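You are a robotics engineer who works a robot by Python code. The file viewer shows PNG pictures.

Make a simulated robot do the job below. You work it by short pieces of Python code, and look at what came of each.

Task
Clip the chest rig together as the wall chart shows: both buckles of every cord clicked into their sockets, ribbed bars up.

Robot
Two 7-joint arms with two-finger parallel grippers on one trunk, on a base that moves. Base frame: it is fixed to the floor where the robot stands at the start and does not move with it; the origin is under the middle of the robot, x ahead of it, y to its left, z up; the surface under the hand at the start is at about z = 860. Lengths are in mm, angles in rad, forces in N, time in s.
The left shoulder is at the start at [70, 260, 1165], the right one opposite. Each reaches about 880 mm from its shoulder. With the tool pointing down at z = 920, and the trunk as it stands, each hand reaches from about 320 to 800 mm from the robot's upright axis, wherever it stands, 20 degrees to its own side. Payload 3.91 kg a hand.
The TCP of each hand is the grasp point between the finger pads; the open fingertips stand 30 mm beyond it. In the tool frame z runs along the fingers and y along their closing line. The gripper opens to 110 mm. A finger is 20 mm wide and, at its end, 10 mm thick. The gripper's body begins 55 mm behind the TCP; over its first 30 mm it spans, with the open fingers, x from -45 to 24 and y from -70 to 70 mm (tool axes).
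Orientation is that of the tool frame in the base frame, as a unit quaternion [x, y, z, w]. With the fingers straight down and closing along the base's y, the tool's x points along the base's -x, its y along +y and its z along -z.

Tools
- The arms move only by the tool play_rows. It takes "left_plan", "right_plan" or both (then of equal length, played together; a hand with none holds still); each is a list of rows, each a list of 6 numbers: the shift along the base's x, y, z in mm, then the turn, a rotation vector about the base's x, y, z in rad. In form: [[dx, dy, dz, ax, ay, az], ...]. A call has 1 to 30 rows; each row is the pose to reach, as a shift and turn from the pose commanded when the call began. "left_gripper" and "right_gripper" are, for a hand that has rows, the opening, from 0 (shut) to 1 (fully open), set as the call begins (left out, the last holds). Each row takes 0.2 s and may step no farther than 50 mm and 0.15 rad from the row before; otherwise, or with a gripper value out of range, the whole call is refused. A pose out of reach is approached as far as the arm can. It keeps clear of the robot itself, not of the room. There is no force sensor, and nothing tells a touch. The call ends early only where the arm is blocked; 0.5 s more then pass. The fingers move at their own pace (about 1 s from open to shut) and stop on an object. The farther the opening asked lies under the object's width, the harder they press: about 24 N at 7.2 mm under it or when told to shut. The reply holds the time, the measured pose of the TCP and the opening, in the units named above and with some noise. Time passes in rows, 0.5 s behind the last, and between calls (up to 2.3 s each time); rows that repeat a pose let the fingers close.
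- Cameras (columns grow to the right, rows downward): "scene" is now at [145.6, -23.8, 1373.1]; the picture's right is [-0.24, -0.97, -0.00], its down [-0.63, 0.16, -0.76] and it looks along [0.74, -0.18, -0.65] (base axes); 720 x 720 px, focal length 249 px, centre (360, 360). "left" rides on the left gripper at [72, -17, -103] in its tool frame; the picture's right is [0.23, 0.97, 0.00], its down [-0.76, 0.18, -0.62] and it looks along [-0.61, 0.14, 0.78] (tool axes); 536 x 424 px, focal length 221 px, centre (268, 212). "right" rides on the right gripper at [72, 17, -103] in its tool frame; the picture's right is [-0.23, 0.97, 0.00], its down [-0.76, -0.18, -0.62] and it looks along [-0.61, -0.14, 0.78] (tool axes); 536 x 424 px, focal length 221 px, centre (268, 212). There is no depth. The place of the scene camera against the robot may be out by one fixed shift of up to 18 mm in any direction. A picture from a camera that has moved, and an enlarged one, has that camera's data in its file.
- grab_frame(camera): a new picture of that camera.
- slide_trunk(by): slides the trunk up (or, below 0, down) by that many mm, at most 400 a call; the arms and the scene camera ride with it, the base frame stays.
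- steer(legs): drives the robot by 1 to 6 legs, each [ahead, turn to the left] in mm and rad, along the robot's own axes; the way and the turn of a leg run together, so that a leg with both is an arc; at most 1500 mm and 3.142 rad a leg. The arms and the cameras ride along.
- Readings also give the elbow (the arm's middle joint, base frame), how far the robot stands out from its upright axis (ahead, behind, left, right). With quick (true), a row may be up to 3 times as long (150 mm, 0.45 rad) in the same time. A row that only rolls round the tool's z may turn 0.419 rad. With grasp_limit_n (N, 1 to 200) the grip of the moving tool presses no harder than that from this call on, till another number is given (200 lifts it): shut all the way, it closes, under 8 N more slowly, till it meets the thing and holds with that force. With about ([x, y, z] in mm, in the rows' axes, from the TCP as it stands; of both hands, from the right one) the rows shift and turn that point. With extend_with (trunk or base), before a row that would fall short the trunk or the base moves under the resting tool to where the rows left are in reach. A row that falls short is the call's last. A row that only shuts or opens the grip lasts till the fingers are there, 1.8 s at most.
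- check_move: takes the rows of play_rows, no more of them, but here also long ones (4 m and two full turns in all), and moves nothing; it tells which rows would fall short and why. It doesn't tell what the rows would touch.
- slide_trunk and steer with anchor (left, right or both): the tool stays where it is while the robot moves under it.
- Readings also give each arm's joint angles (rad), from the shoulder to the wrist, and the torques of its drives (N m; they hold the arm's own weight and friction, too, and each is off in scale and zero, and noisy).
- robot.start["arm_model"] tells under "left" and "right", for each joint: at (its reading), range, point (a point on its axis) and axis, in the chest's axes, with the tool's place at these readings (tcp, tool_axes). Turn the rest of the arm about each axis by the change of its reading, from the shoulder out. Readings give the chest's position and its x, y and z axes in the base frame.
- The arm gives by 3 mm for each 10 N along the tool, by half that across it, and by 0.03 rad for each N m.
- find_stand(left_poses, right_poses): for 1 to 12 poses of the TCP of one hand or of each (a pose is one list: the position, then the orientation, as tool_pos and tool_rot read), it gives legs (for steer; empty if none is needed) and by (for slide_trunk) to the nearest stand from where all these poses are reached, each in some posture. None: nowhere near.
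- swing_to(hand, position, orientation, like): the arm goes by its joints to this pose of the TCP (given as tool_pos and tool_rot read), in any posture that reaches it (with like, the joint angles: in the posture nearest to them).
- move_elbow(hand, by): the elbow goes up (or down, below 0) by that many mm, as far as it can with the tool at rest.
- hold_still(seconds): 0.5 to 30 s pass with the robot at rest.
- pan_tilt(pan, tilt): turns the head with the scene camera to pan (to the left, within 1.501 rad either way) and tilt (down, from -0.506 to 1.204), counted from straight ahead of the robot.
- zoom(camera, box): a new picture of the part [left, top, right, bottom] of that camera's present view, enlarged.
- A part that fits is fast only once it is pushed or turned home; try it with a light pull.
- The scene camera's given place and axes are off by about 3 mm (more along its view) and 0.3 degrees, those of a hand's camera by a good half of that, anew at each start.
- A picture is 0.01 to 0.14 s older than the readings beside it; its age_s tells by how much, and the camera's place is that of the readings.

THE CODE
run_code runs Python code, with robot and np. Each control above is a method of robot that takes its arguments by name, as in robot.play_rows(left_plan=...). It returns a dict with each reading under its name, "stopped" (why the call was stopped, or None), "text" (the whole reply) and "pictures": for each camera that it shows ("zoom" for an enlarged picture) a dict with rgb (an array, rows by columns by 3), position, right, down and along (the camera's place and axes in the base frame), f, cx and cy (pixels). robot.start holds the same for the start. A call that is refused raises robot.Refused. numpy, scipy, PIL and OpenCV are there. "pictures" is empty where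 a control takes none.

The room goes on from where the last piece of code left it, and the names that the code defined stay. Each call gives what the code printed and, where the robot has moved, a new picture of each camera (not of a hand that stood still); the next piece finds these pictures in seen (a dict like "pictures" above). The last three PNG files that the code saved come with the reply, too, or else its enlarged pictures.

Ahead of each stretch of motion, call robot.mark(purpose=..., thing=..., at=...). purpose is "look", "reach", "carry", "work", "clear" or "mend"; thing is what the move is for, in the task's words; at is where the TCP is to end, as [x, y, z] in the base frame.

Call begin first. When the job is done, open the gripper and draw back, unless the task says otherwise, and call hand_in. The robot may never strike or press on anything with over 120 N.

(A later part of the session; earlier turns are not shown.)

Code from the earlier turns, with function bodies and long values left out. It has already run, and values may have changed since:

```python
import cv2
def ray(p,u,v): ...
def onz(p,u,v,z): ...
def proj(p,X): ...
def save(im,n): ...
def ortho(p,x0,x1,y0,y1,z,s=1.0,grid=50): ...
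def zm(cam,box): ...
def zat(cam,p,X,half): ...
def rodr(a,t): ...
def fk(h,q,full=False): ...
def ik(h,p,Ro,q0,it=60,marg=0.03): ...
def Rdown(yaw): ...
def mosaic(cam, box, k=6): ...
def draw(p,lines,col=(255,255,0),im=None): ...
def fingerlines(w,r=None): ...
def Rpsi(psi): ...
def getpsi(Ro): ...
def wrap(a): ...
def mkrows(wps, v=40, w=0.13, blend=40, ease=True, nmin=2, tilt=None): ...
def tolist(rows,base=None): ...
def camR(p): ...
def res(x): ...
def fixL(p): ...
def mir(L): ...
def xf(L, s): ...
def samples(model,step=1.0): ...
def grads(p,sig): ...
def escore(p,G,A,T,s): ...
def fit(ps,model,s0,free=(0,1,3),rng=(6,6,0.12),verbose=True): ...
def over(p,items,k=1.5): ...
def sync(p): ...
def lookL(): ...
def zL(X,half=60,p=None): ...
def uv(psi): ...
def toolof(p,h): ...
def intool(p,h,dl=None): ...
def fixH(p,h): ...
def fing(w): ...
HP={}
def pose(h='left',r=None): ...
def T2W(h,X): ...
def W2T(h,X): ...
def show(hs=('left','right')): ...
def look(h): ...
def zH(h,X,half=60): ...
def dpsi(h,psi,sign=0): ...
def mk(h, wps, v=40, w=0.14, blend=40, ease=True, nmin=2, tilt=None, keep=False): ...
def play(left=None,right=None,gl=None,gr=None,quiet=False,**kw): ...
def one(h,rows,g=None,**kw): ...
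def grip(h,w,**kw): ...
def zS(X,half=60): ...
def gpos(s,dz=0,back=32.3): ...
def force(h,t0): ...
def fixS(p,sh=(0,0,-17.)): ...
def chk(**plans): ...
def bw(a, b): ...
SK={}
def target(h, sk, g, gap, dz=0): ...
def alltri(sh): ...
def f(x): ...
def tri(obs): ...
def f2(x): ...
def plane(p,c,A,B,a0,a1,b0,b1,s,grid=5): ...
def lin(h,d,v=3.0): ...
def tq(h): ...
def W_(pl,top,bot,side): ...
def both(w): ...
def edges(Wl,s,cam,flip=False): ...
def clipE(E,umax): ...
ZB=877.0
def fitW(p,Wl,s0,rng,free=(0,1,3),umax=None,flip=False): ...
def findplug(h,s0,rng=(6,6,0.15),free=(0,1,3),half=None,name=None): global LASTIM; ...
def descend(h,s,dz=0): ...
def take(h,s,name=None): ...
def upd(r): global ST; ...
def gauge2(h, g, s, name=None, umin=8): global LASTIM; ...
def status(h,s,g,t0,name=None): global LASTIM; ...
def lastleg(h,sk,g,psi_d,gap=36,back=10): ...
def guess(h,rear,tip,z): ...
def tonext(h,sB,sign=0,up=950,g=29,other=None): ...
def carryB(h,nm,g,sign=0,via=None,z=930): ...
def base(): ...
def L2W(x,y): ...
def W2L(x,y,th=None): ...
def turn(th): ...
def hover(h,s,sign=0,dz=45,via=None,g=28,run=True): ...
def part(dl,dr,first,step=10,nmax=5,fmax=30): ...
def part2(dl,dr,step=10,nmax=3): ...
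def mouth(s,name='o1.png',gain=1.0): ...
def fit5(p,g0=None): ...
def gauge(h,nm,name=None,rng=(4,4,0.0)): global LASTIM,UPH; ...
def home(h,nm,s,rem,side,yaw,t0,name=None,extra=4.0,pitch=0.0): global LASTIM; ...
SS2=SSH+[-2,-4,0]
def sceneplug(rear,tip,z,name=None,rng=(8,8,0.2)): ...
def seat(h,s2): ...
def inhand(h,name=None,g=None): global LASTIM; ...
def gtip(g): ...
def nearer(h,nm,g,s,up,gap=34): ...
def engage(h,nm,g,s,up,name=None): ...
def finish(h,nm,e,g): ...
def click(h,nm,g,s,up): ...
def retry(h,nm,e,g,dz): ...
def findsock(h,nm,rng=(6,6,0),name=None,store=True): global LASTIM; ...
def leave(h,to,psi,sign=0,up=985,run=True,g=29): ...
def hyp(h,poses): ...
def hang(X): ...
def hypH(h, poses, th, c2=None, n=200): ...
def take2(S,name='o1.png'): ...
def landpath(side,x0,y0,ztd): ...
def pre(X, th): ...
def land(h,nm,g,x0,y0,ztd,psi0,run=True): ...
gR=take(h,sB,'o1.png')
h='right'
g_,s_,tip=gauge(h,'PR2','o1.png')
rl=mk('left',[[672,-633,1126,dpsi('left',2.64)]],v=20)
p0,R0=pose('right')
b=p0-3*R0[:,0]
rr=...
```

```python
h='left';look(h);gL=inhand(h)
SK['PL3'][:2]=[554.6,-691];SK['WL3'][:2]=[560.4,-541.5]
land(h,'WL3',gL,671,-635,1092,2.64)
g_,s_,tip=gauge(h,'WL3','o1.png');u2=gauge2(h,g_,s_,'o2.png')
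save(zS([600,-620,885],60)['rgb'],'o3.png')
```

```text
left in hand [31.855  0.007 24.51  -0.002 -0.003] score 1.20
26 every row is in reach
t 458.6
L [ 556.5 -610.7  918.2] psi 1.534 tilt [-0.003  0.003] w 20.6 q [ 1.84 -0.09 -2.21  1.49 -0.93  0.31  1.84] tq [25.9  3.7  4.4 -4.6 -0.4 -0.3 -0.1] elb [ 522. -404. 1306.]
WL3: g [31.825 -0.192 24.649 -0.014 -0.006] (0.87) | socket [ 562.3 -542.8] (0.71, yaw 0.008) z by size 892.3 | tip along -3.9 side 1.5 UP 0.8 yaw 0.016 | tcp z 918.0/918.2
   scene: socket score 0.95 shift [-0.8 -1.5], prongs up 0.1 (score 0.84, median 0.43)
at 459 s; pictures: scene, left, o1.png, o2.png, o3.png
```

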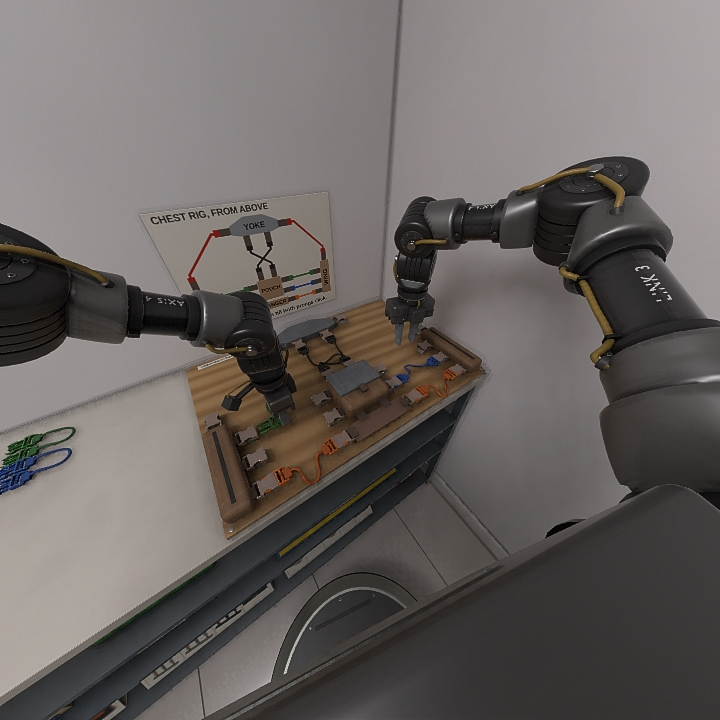

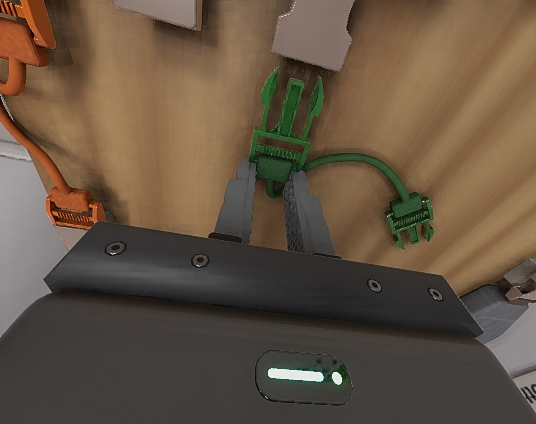

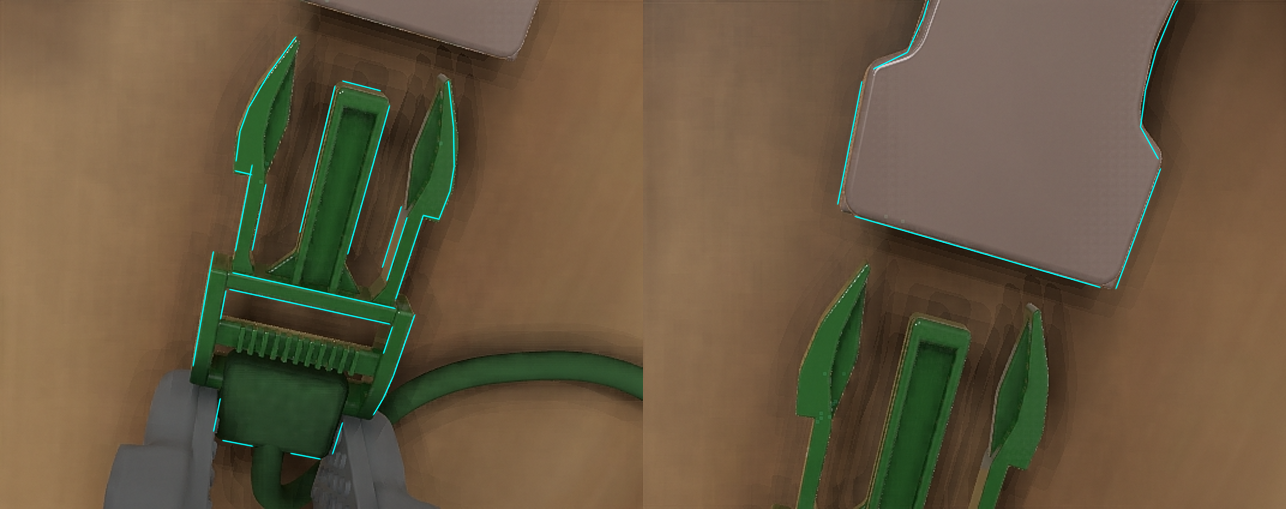

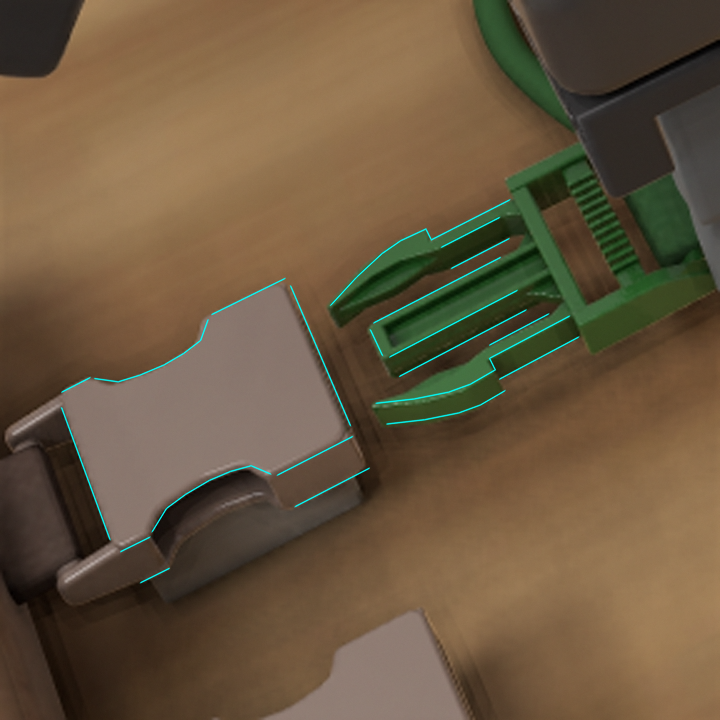

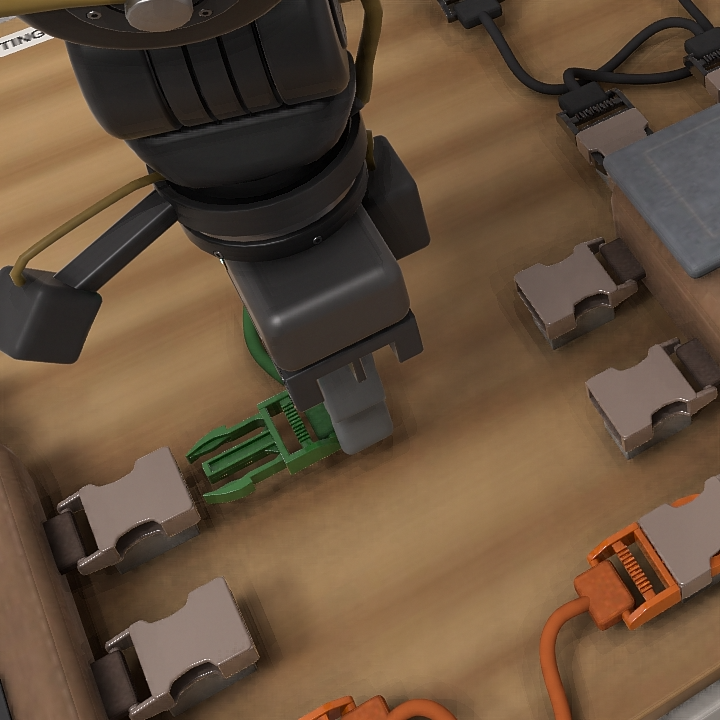

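```python
sB=findplug('left',guess('left',(405,197),(418,247),ZB),(10,10,0.3),name='o3.png')
e=click('left','WL3',g_,s_,0.25)
```

```text
length 65.63634797312886
buckle [ 687.658 -637.12   877.      -0.857] score 0.79 | free: z 876.9 pitch -0.02 roll -0.00 score 0.81
   left to go 30.5 side 0.4 yaw -0.006 force along 7.2 up 0.2 tcp z 917.4/916.0
BLOCKED
WL3: g [31.788 -0.176 24.744 -0.013 -0.002] (0.92) | socket [ 562.1 -540.7] (0.84, yaw 0.007) z by size 893.5 | tip along 0.4 side 0.3 UP -1.5 yaw -0.005 | tcp z 917.4/916.0
   scene: socket score 0.96 shift [-1.   0.6], prongs up -1.3 (score 0.79, median 0.44)
at 460 s; pictures: scene, left, o1.png, o2.png, o3.png
```

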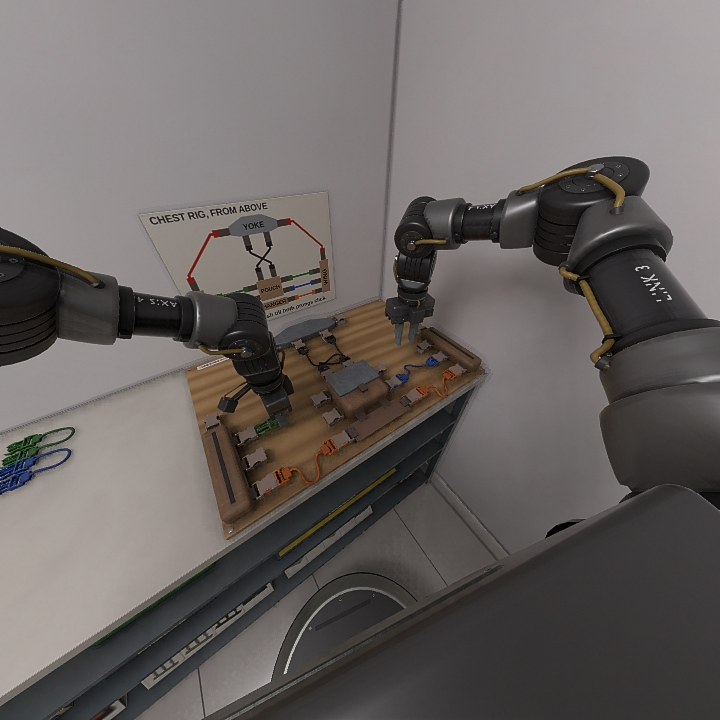

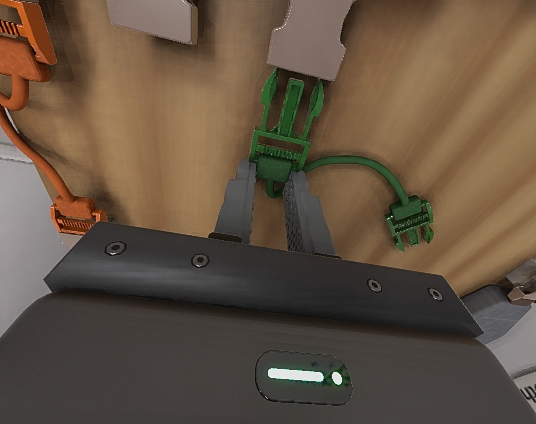

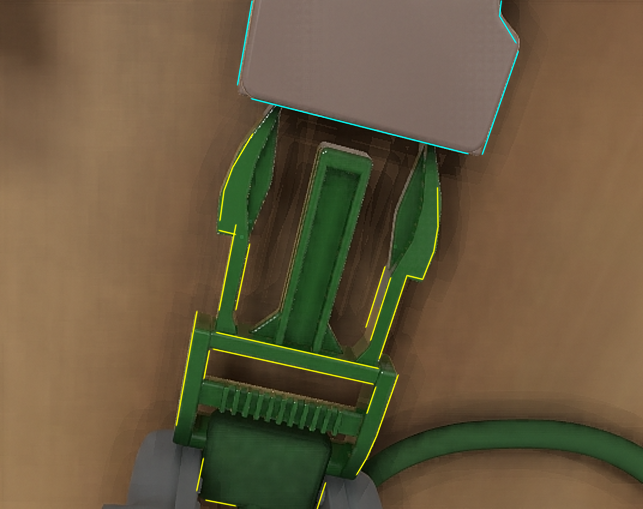

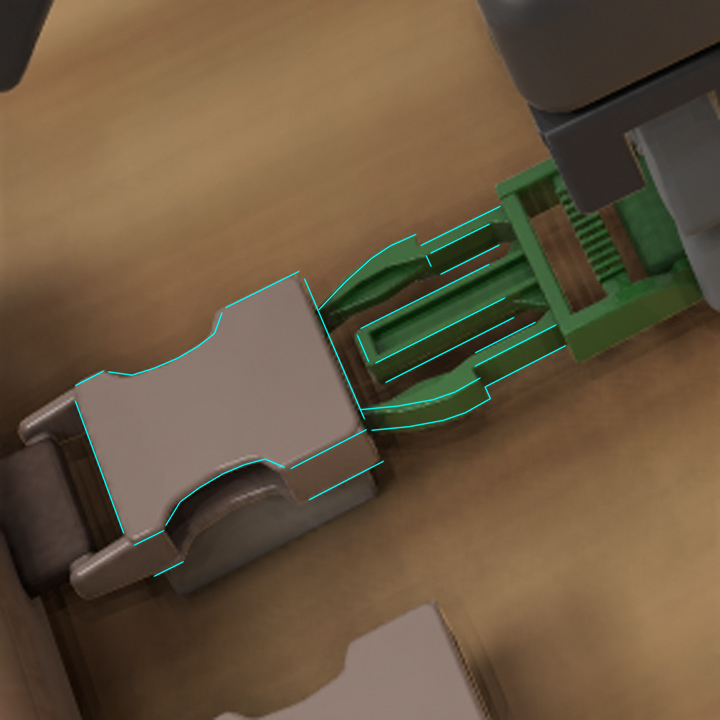

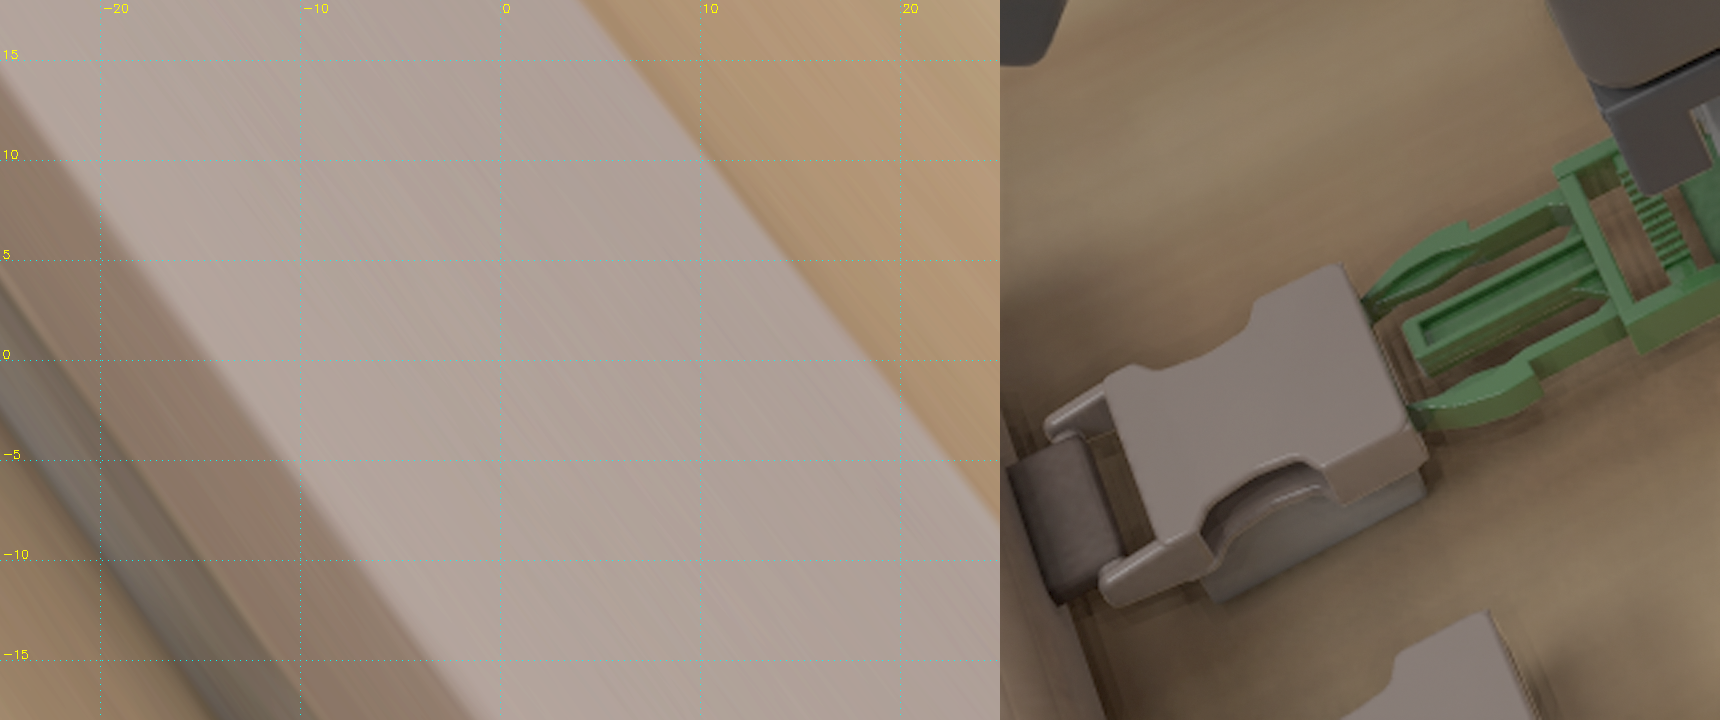

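```python
e=retry('left','WL3',e,g_,1.2)
def aim(up): return 0.6*up-0.4
```

```text
left to go 27.7 side -0.8 yaw -0.008 force along -0.2 up -1.4 tcp z 917.4/917.5
   WL3: press 9.5 N, pull -3.2 N, came back 0.3 mm; tcp z 919.1
at 464 s; pictures: scene, left, o1.png
```

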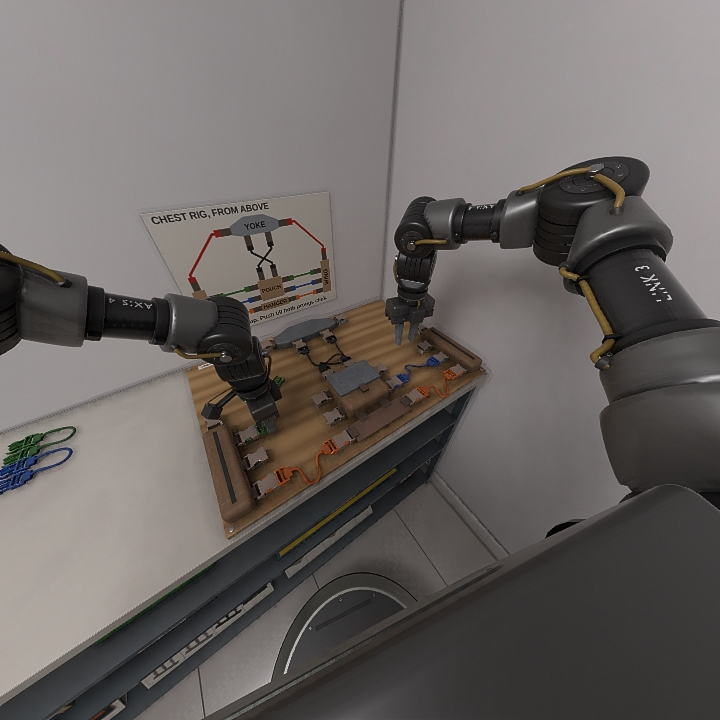

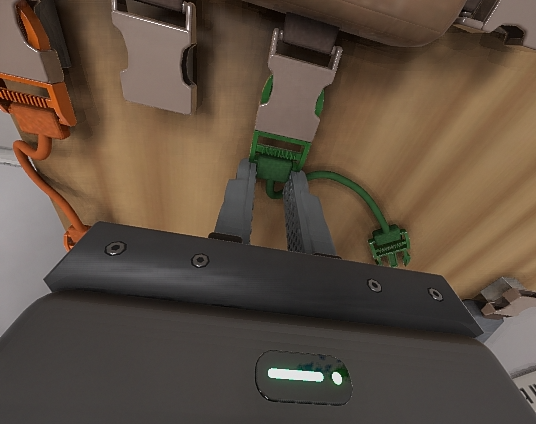

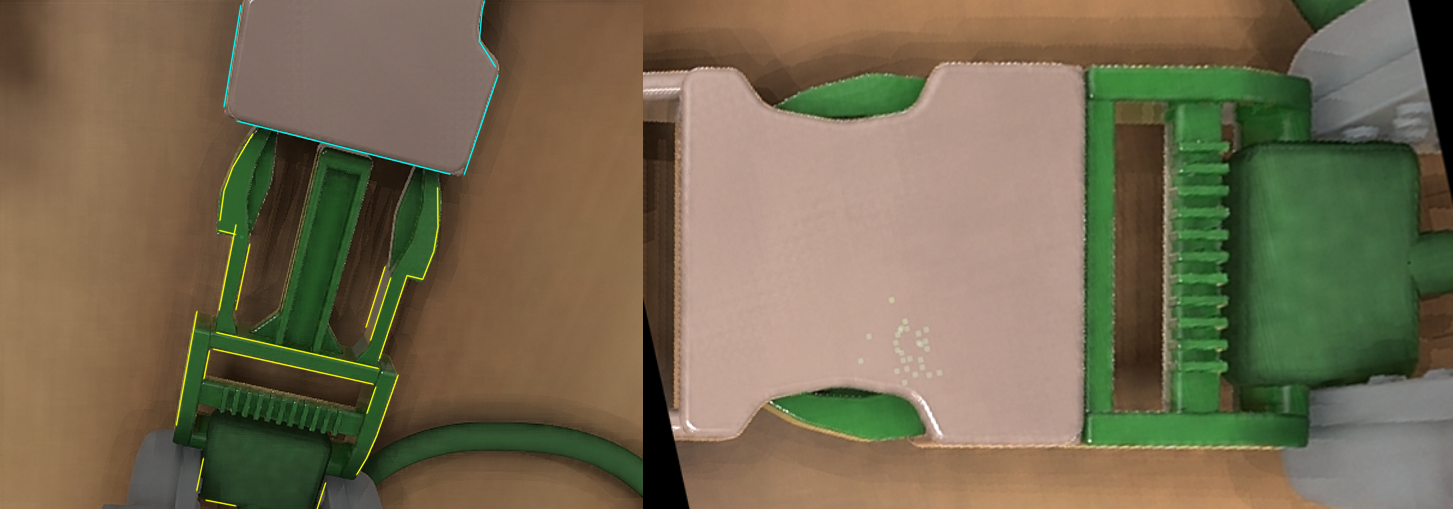

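```python
h='left';look(h)
sB=findplug(h,sB,(8,8,0.2),name='o2.png')
robot.mark(purpose='reach',thing='second buckle of the green cord',at=list(gpos(sB)))
tonext(h,sB,sign=-1)
sB=findplug(h,sB,(5,5,0.12),name='o3.png')
gL=take(h,sB,'o1.png');show()
```

```text
buckle [ 689.854 -636.6    877.      -0.924] score 0.75 | free: z 876.8 pitch -0.03 roll 0.01 score 0.77
21 every row is in reach
t 469.3
L [ 671.6 -608.5  949.5] psi -0.925 tilt [0. 0.] w 28.6 q [ 1.76 -0.14 -2.24  0.91 -1.1   0.56 -1.08] tq [28.8  2.1  2.1 -6.  -0.2 -0.3 -0.2] elb [ 515. -427. 1278.]
buckle [ 689.225 -639.543  877.      -0.925] score 0.89 | free: z 877.3 pitch -0.04 roll 0.01 score 0.91
at bottom, buckle in tool [35.448 -0.995 27.704] dpsi -0.005 z 904.55 score 1.02
gripped w 21.1
left in hand [33.423  0.442 26.858  0.023  0.042] score 1.01
grip z 26.620000000000005
L [ 670.3 -612.8  903.6] psi -0.921 tilt [0.002 0.003] w 21.1 q [ 1.64 -0.17 -2.23  0.81 -1.09  0.5  -1.13] tq [28.4  1.8  2.6 -5.2 -0.3 -0.4 -0.1] elb [ 516. -433. 1238.]
R [ 521.6 -967.6 1011.7] psi -0.297 tilt [-0.004  0.003] w 28.9 q [ 1.92  0.58 -2.12  1.42 -1.27  0.34 -0.75] tq [22.6 -3.   7.  -1.5  0.   0.   0. ] elb [  290. -1010.  1328.]
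at 473 s; pictures: scene, left, o2.png, o3.png, o1.png
```

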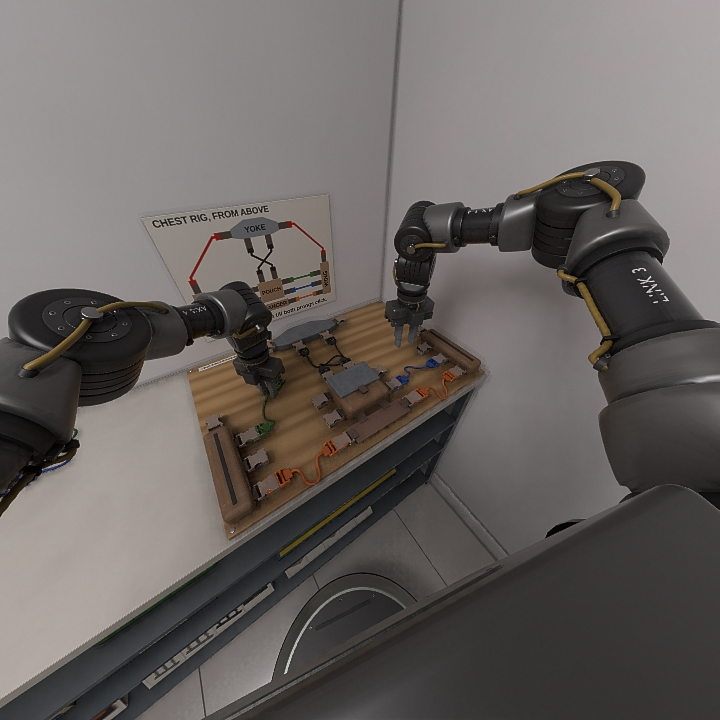

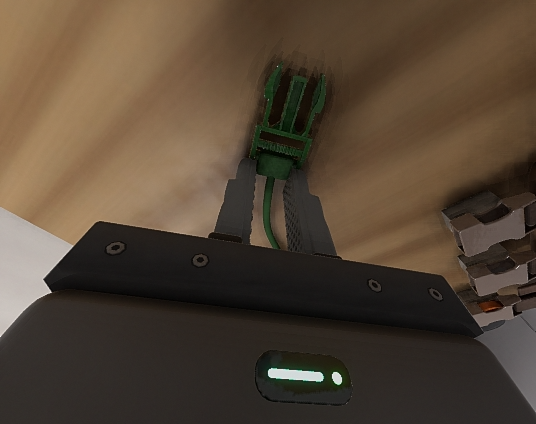

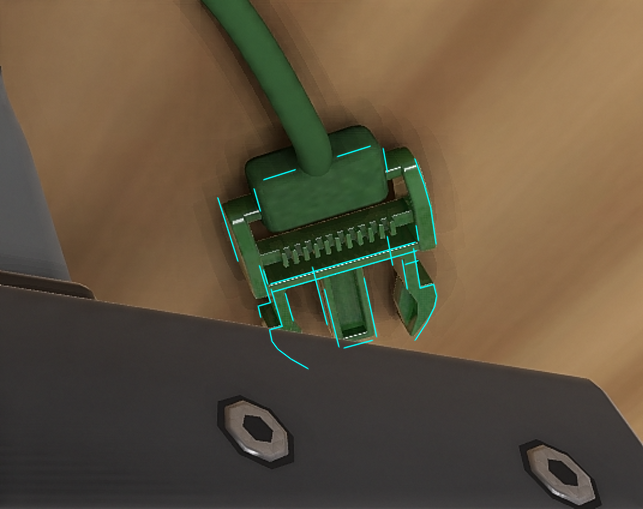

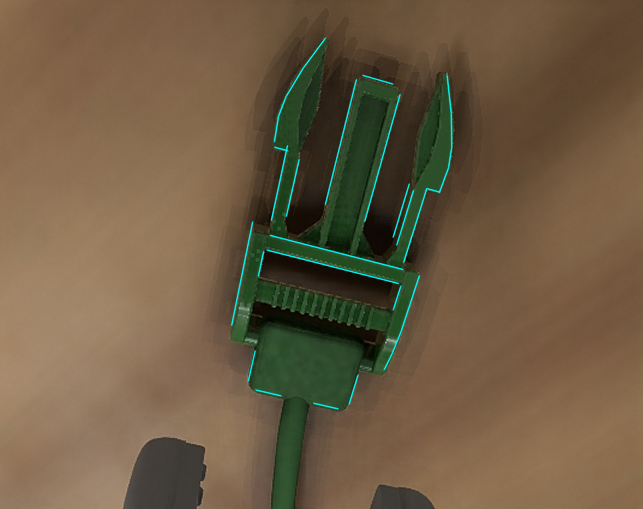

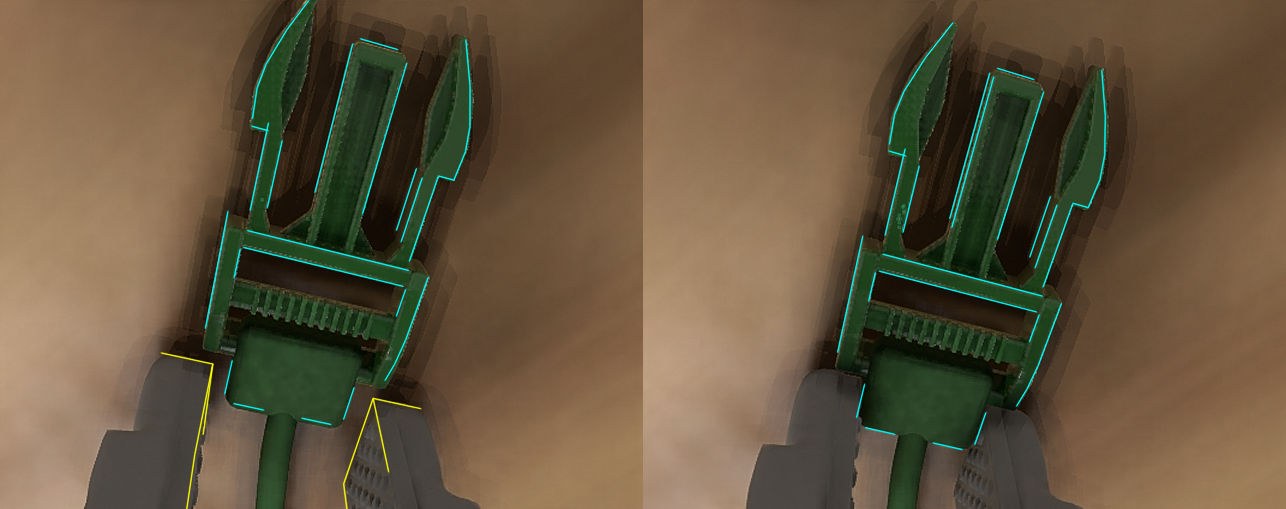

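```python
h='left';carryB(h,'PL3',gtip(gL),sign=-1)
g_,s_,tip=gauge(h,'PL3','o1.png');u2=gauge2(h,g_,s_,'o2.png')
```

```text
13 every row is in reach
t 475.5
L [ 558.1 -623.9  921.2] psi -1.596 tilt [ 0.001 -0.004] w 21.1 q [ 1.78 -0.1  -2.13  1.41 -1.02  0.29 -1.35] tq [25.6  2.5  4.6 -5.  -0.3 -0.4 -0.1] elb [ 525. -412. 1292.]
PL3: g [33.602  0.136 26.38   0.01   0.031] (0.98) | socket [ 553.8 -692.4] (0.60, yaw 0.025) z by size 893.2 | tip along -4.0 side 1.3 UP -0.2 yaw 0.008 | tcp z 920.4/921.2
   scene: socket score 0.98 shift [-3.2 -3.8], prongs up -1.3 (score 0.66, median 0.46)
at 476 s; pictures: scene, left, o1.png, o2.png
```

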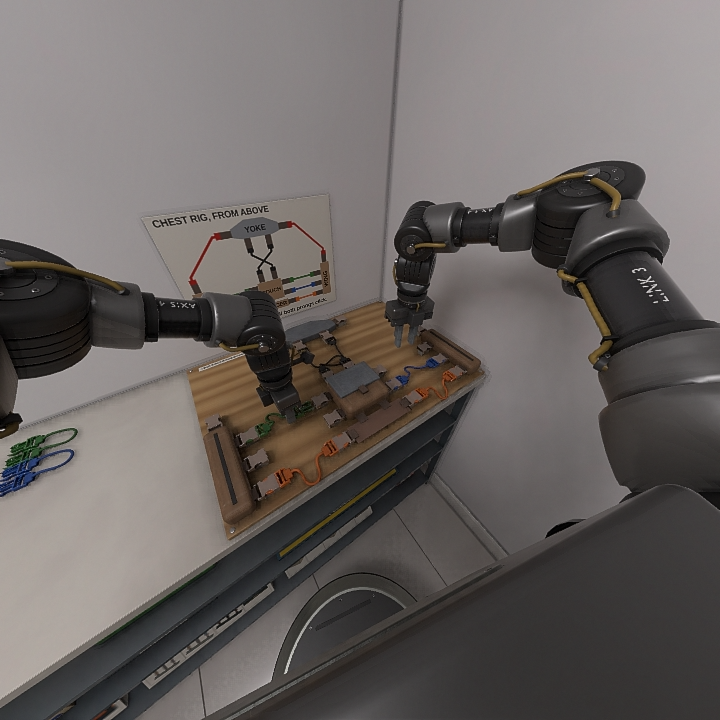

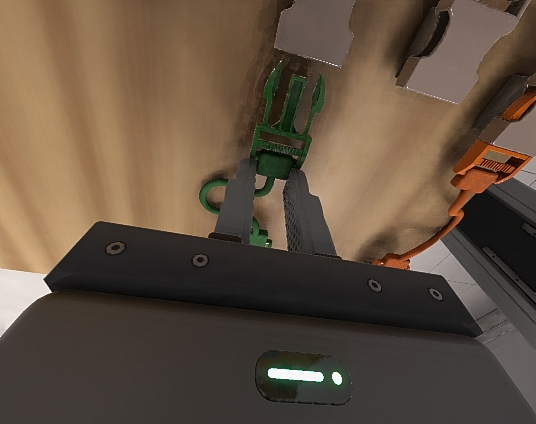

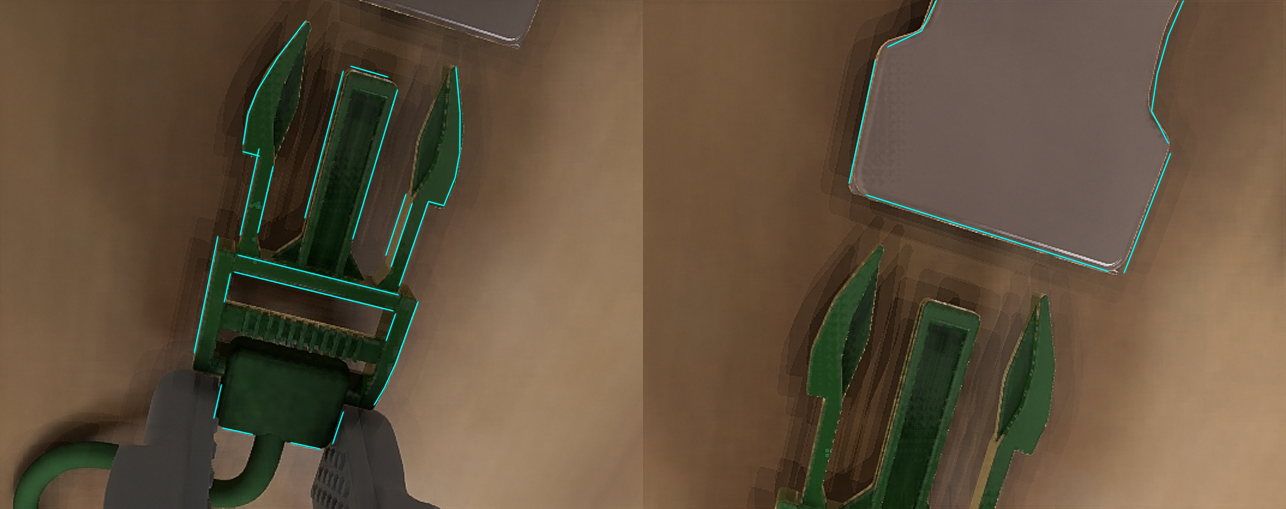

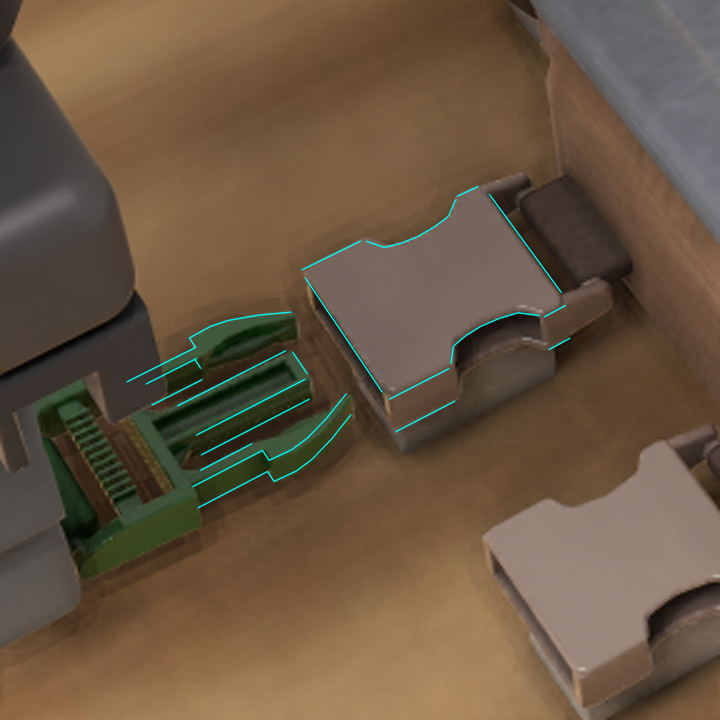

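```python
e=click('left','PL3',g_,s_,aim(-1.0))
```

```text
left to go 27.9 side -0.1 yaw -0.004 force along -0.4 up 1.7 tcp z 921.9/922.1
   PL3: press 6.8 N, pull -4.0 N, came back 0.3 mm; tcp z 919.2
at 479 s; pictures: scene, left, o1.png
```

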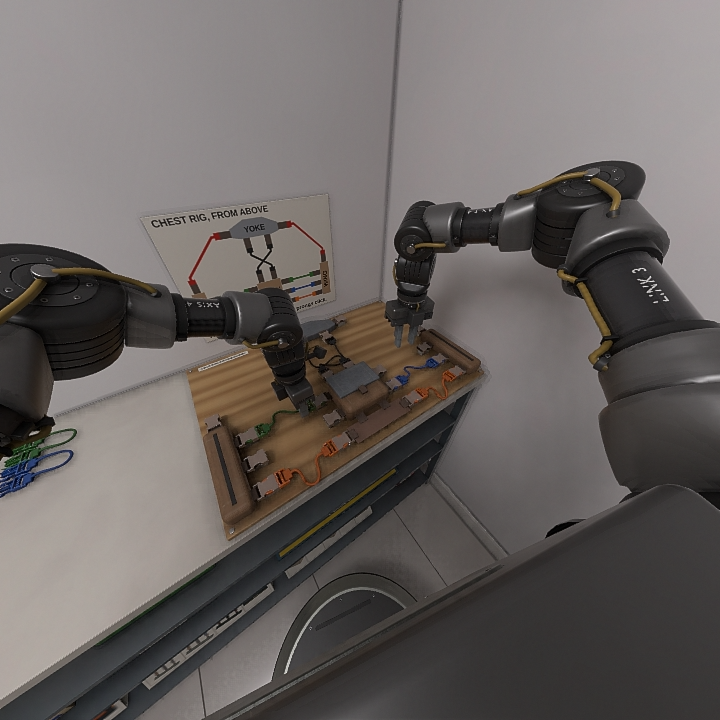

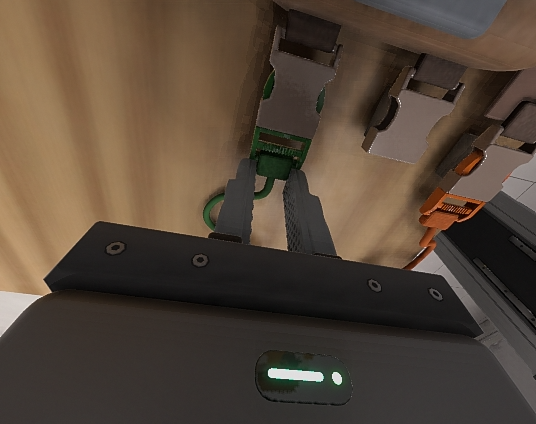

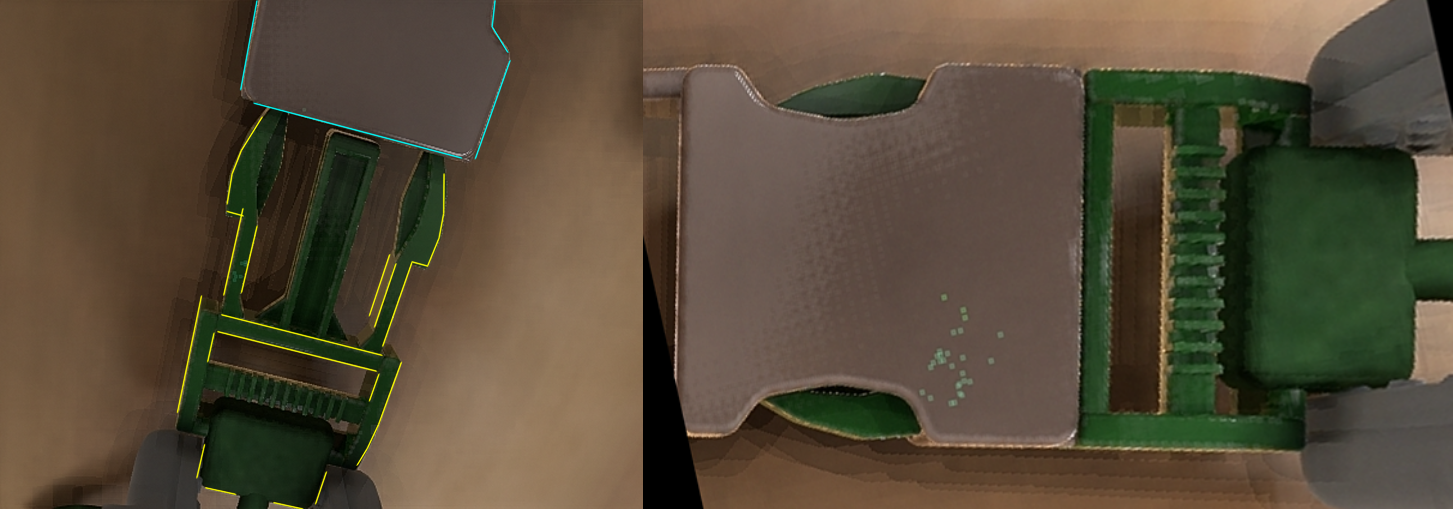

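```python
look('left');look('right')
pt=intool(HP['left'],'left')
for px in ((97,222),(443,275),(45,287),(483,335)):
    d=np.array(pt['along'])+(px[0]-pt['cx'])/pt['f']*np.array(pt['right'])+(px[1]-pt['cy'])/pt['f']*np.array(pt['down']);o=np.array(pt['position'])
    print(px,'on z=-55',np.round(o+d*(-55-o[2])/d[2],1),'on x=24',np.round(o+d*(24-o[0])/d[0],1))
Sx=fixS(robot.grab_frame(camera='scene')['pictures']['scene'],SS2)
a=fixS(zat('scene',Sx,[390,-1170,865],22),SS2);b=fixS(zat('scene',Sx,[870,-1190,865],22),SS2)
save(np.hstack([a['rgb'],b['rgb']]),'o1.png')
c=fixS(zat('scene',Sx,[640,-1170,880],22),SS2);d=fixS(zat('scene',Sx,[880,-440,865],22),SS2)
save(np.hstack([c['rgb'],d['rgb']]),'o2.png')
e_=fixS(zat('scene',Sx,[250,-1190,50],70),SS2)
save(np.hstack([e_['rgb'],cv2.resize(HP['right']['rgb'],(910,720))]),'o3.png')
WP=dict(a=a,b=b,c=c,d=d,e=e_)
```

```text
(97, 222) on z=-55 [ 21.6 -55.8 -55. ] on x=24 [ 24.  -54.  -57.2]
(443, 275) on z=-55 [ 22.4  55.8 -55. ] on x=24 [ 24.   53.4 -56.5]
(45, 287) on z=-55 [-17.2 -82.1 -55. ] on x=24 [ 24.  -52.8 -76.5]
(483, 335) on z=-55 [-14.5 108.6 -55. ] on x=24 [ 24.   52.  -75.8]
at 479 s; pictures: o1.png, o2.png, o3.png
```

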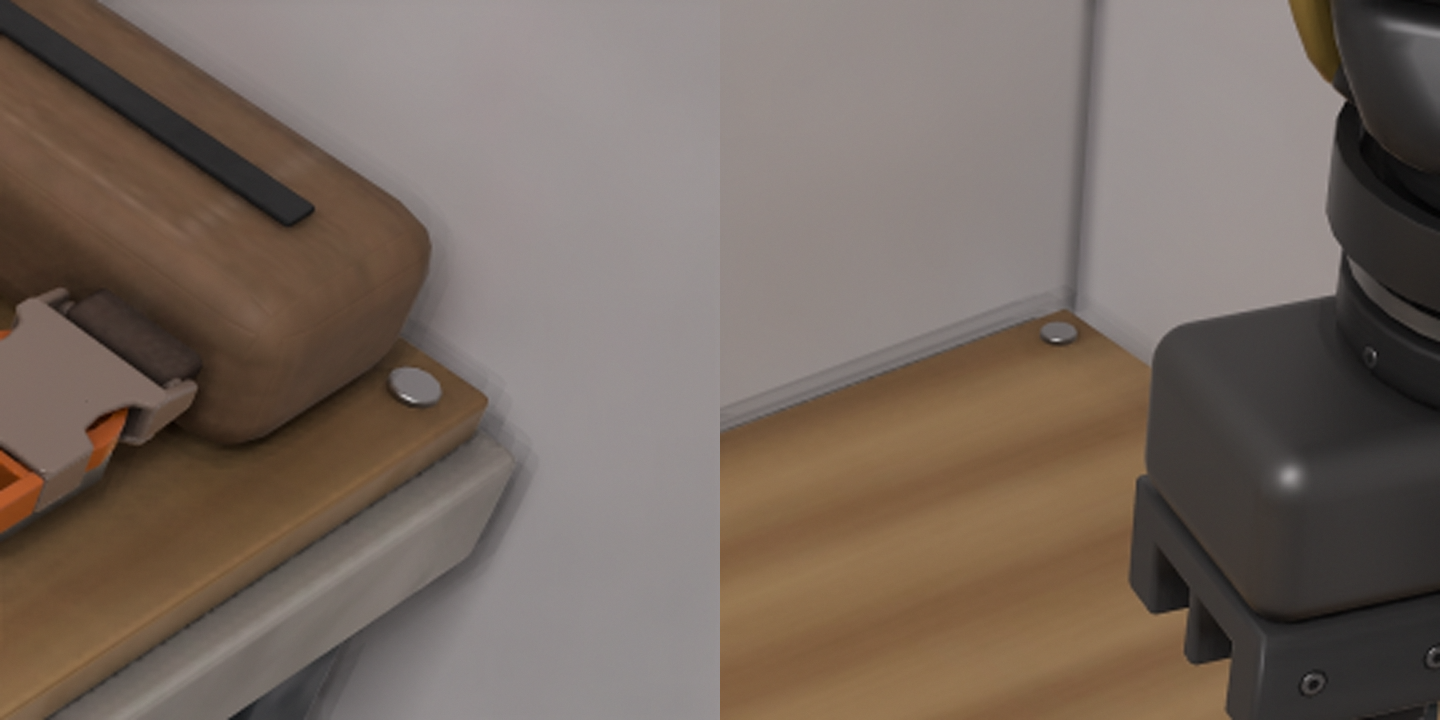

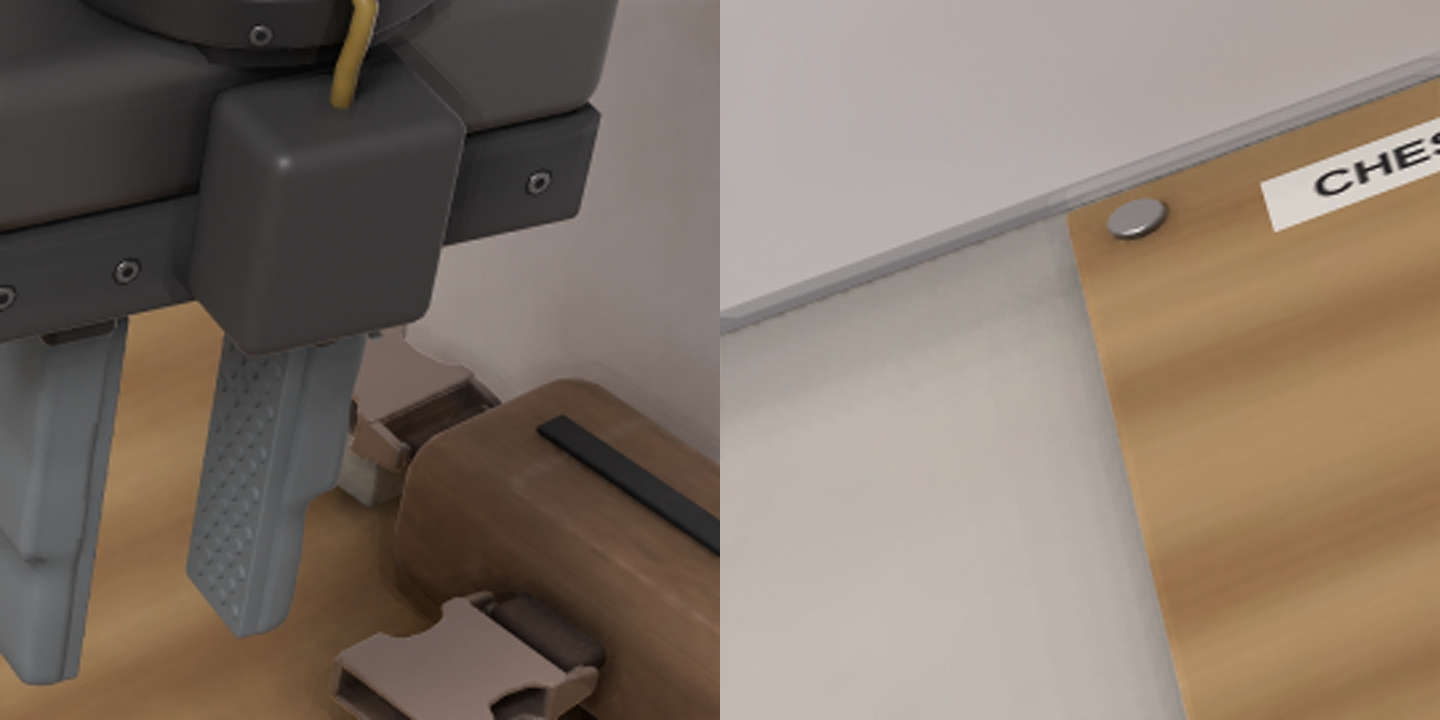

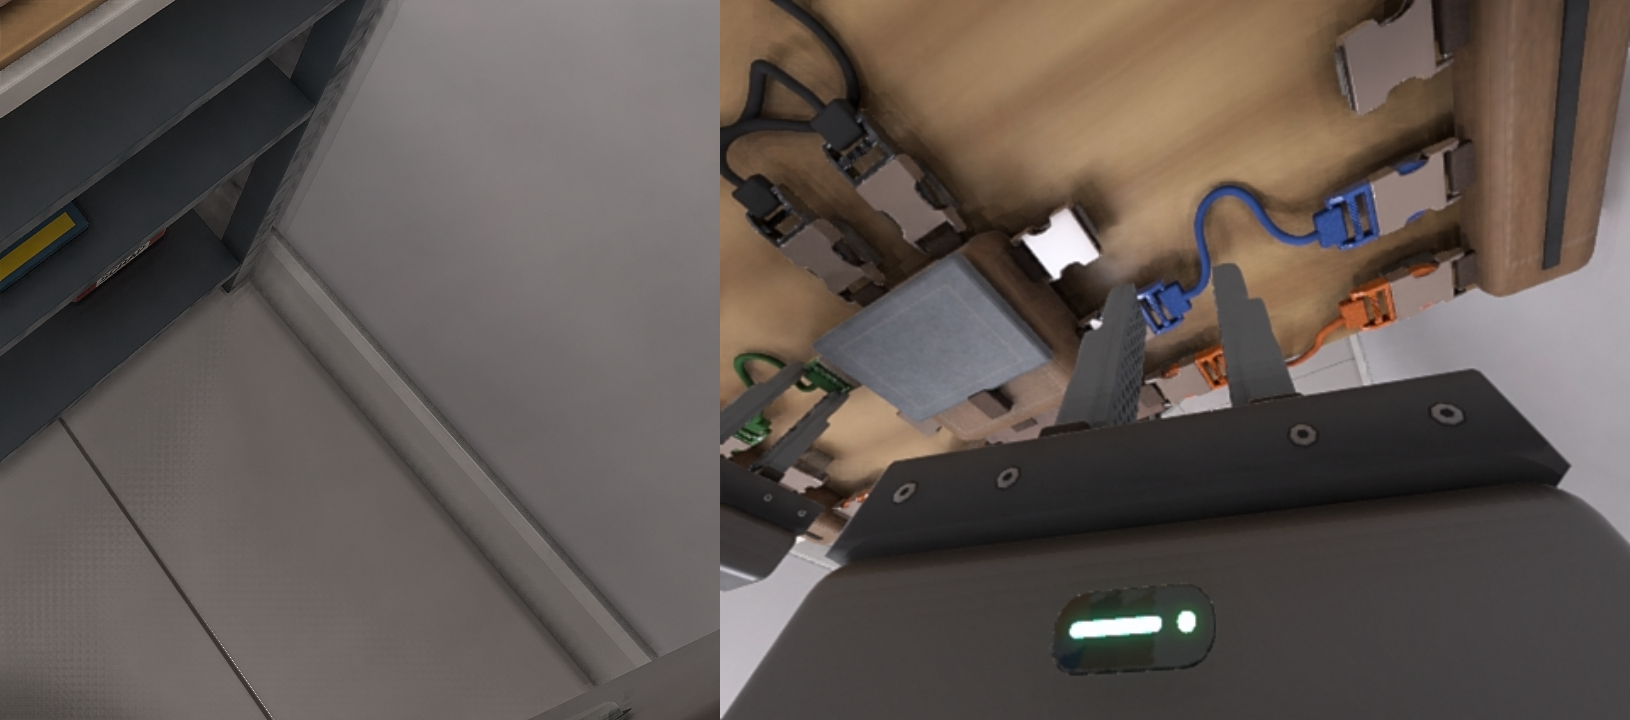

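```python
e_=WP['e']
print('floor line',onz(e_,254,282,0),onz(e_,595,685,0),'leg',onz(e_,228,290,0))
print('board front-right corner',onz(WP['a'],487,400,872),'table corner',onz(WP['a'],514,460,860))
print('board back-right corner',onz(WP['b'],1066-720,310,872))
print('board back-left',onz(WP['d'],1068-720,213,872),'table back edge',onz(WP['d'],0,335,860),onz(WP['d'],1060-720,215,860))
cam=np.array(WP['b']['position']);print(cam)
for px in ((1075-720,300),(1093-720,0)):
    X=onz(WP['b'],*px,860) ;print('corner ray',X,np.arctan2(X[1]-cam[1],X[0]-cam[0]))
Sx=fixS(robot.grab_frame(camera='scene')['pictures']['scene'],SS2)
print(Sx['position'])
save(np.hstack([ortho(Sx,-200,500,-1400,-900,0,1.2,50)]),'o1.png')
save(cv2.resize(Sx['rgb'],None,fx=1.5,fy=1.5),'o2.png')
```

```text
floor line [  369.188 -1185.228     0.   ] [  -35.462 -1165.702     0.   ] leg [  380.087 -1157.037     0.   ]
board front-right corner [  366.464 -1172.286   872.   ] table corner [  358.443 -1175.882   860.   ]
board back-right corner [  883.295 -1195.507   872.   ]
board back-left [ 914.178 -446.962  872.   ] table back edge [ 934.235 -385.752  860.   ] [ 930.994 -443.242  860.   ]
[ 168.5 -554.  1414.7]
corner ray [  901.771 -1215.172   860.   ] -0.7337398672602196
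corner ray [ 1038.474 -1337.986   860.   ] -0.7334553664988233
[ 168.5 -554.  1414.7]
at 479 s; pictures: o1.png, o2.png
```

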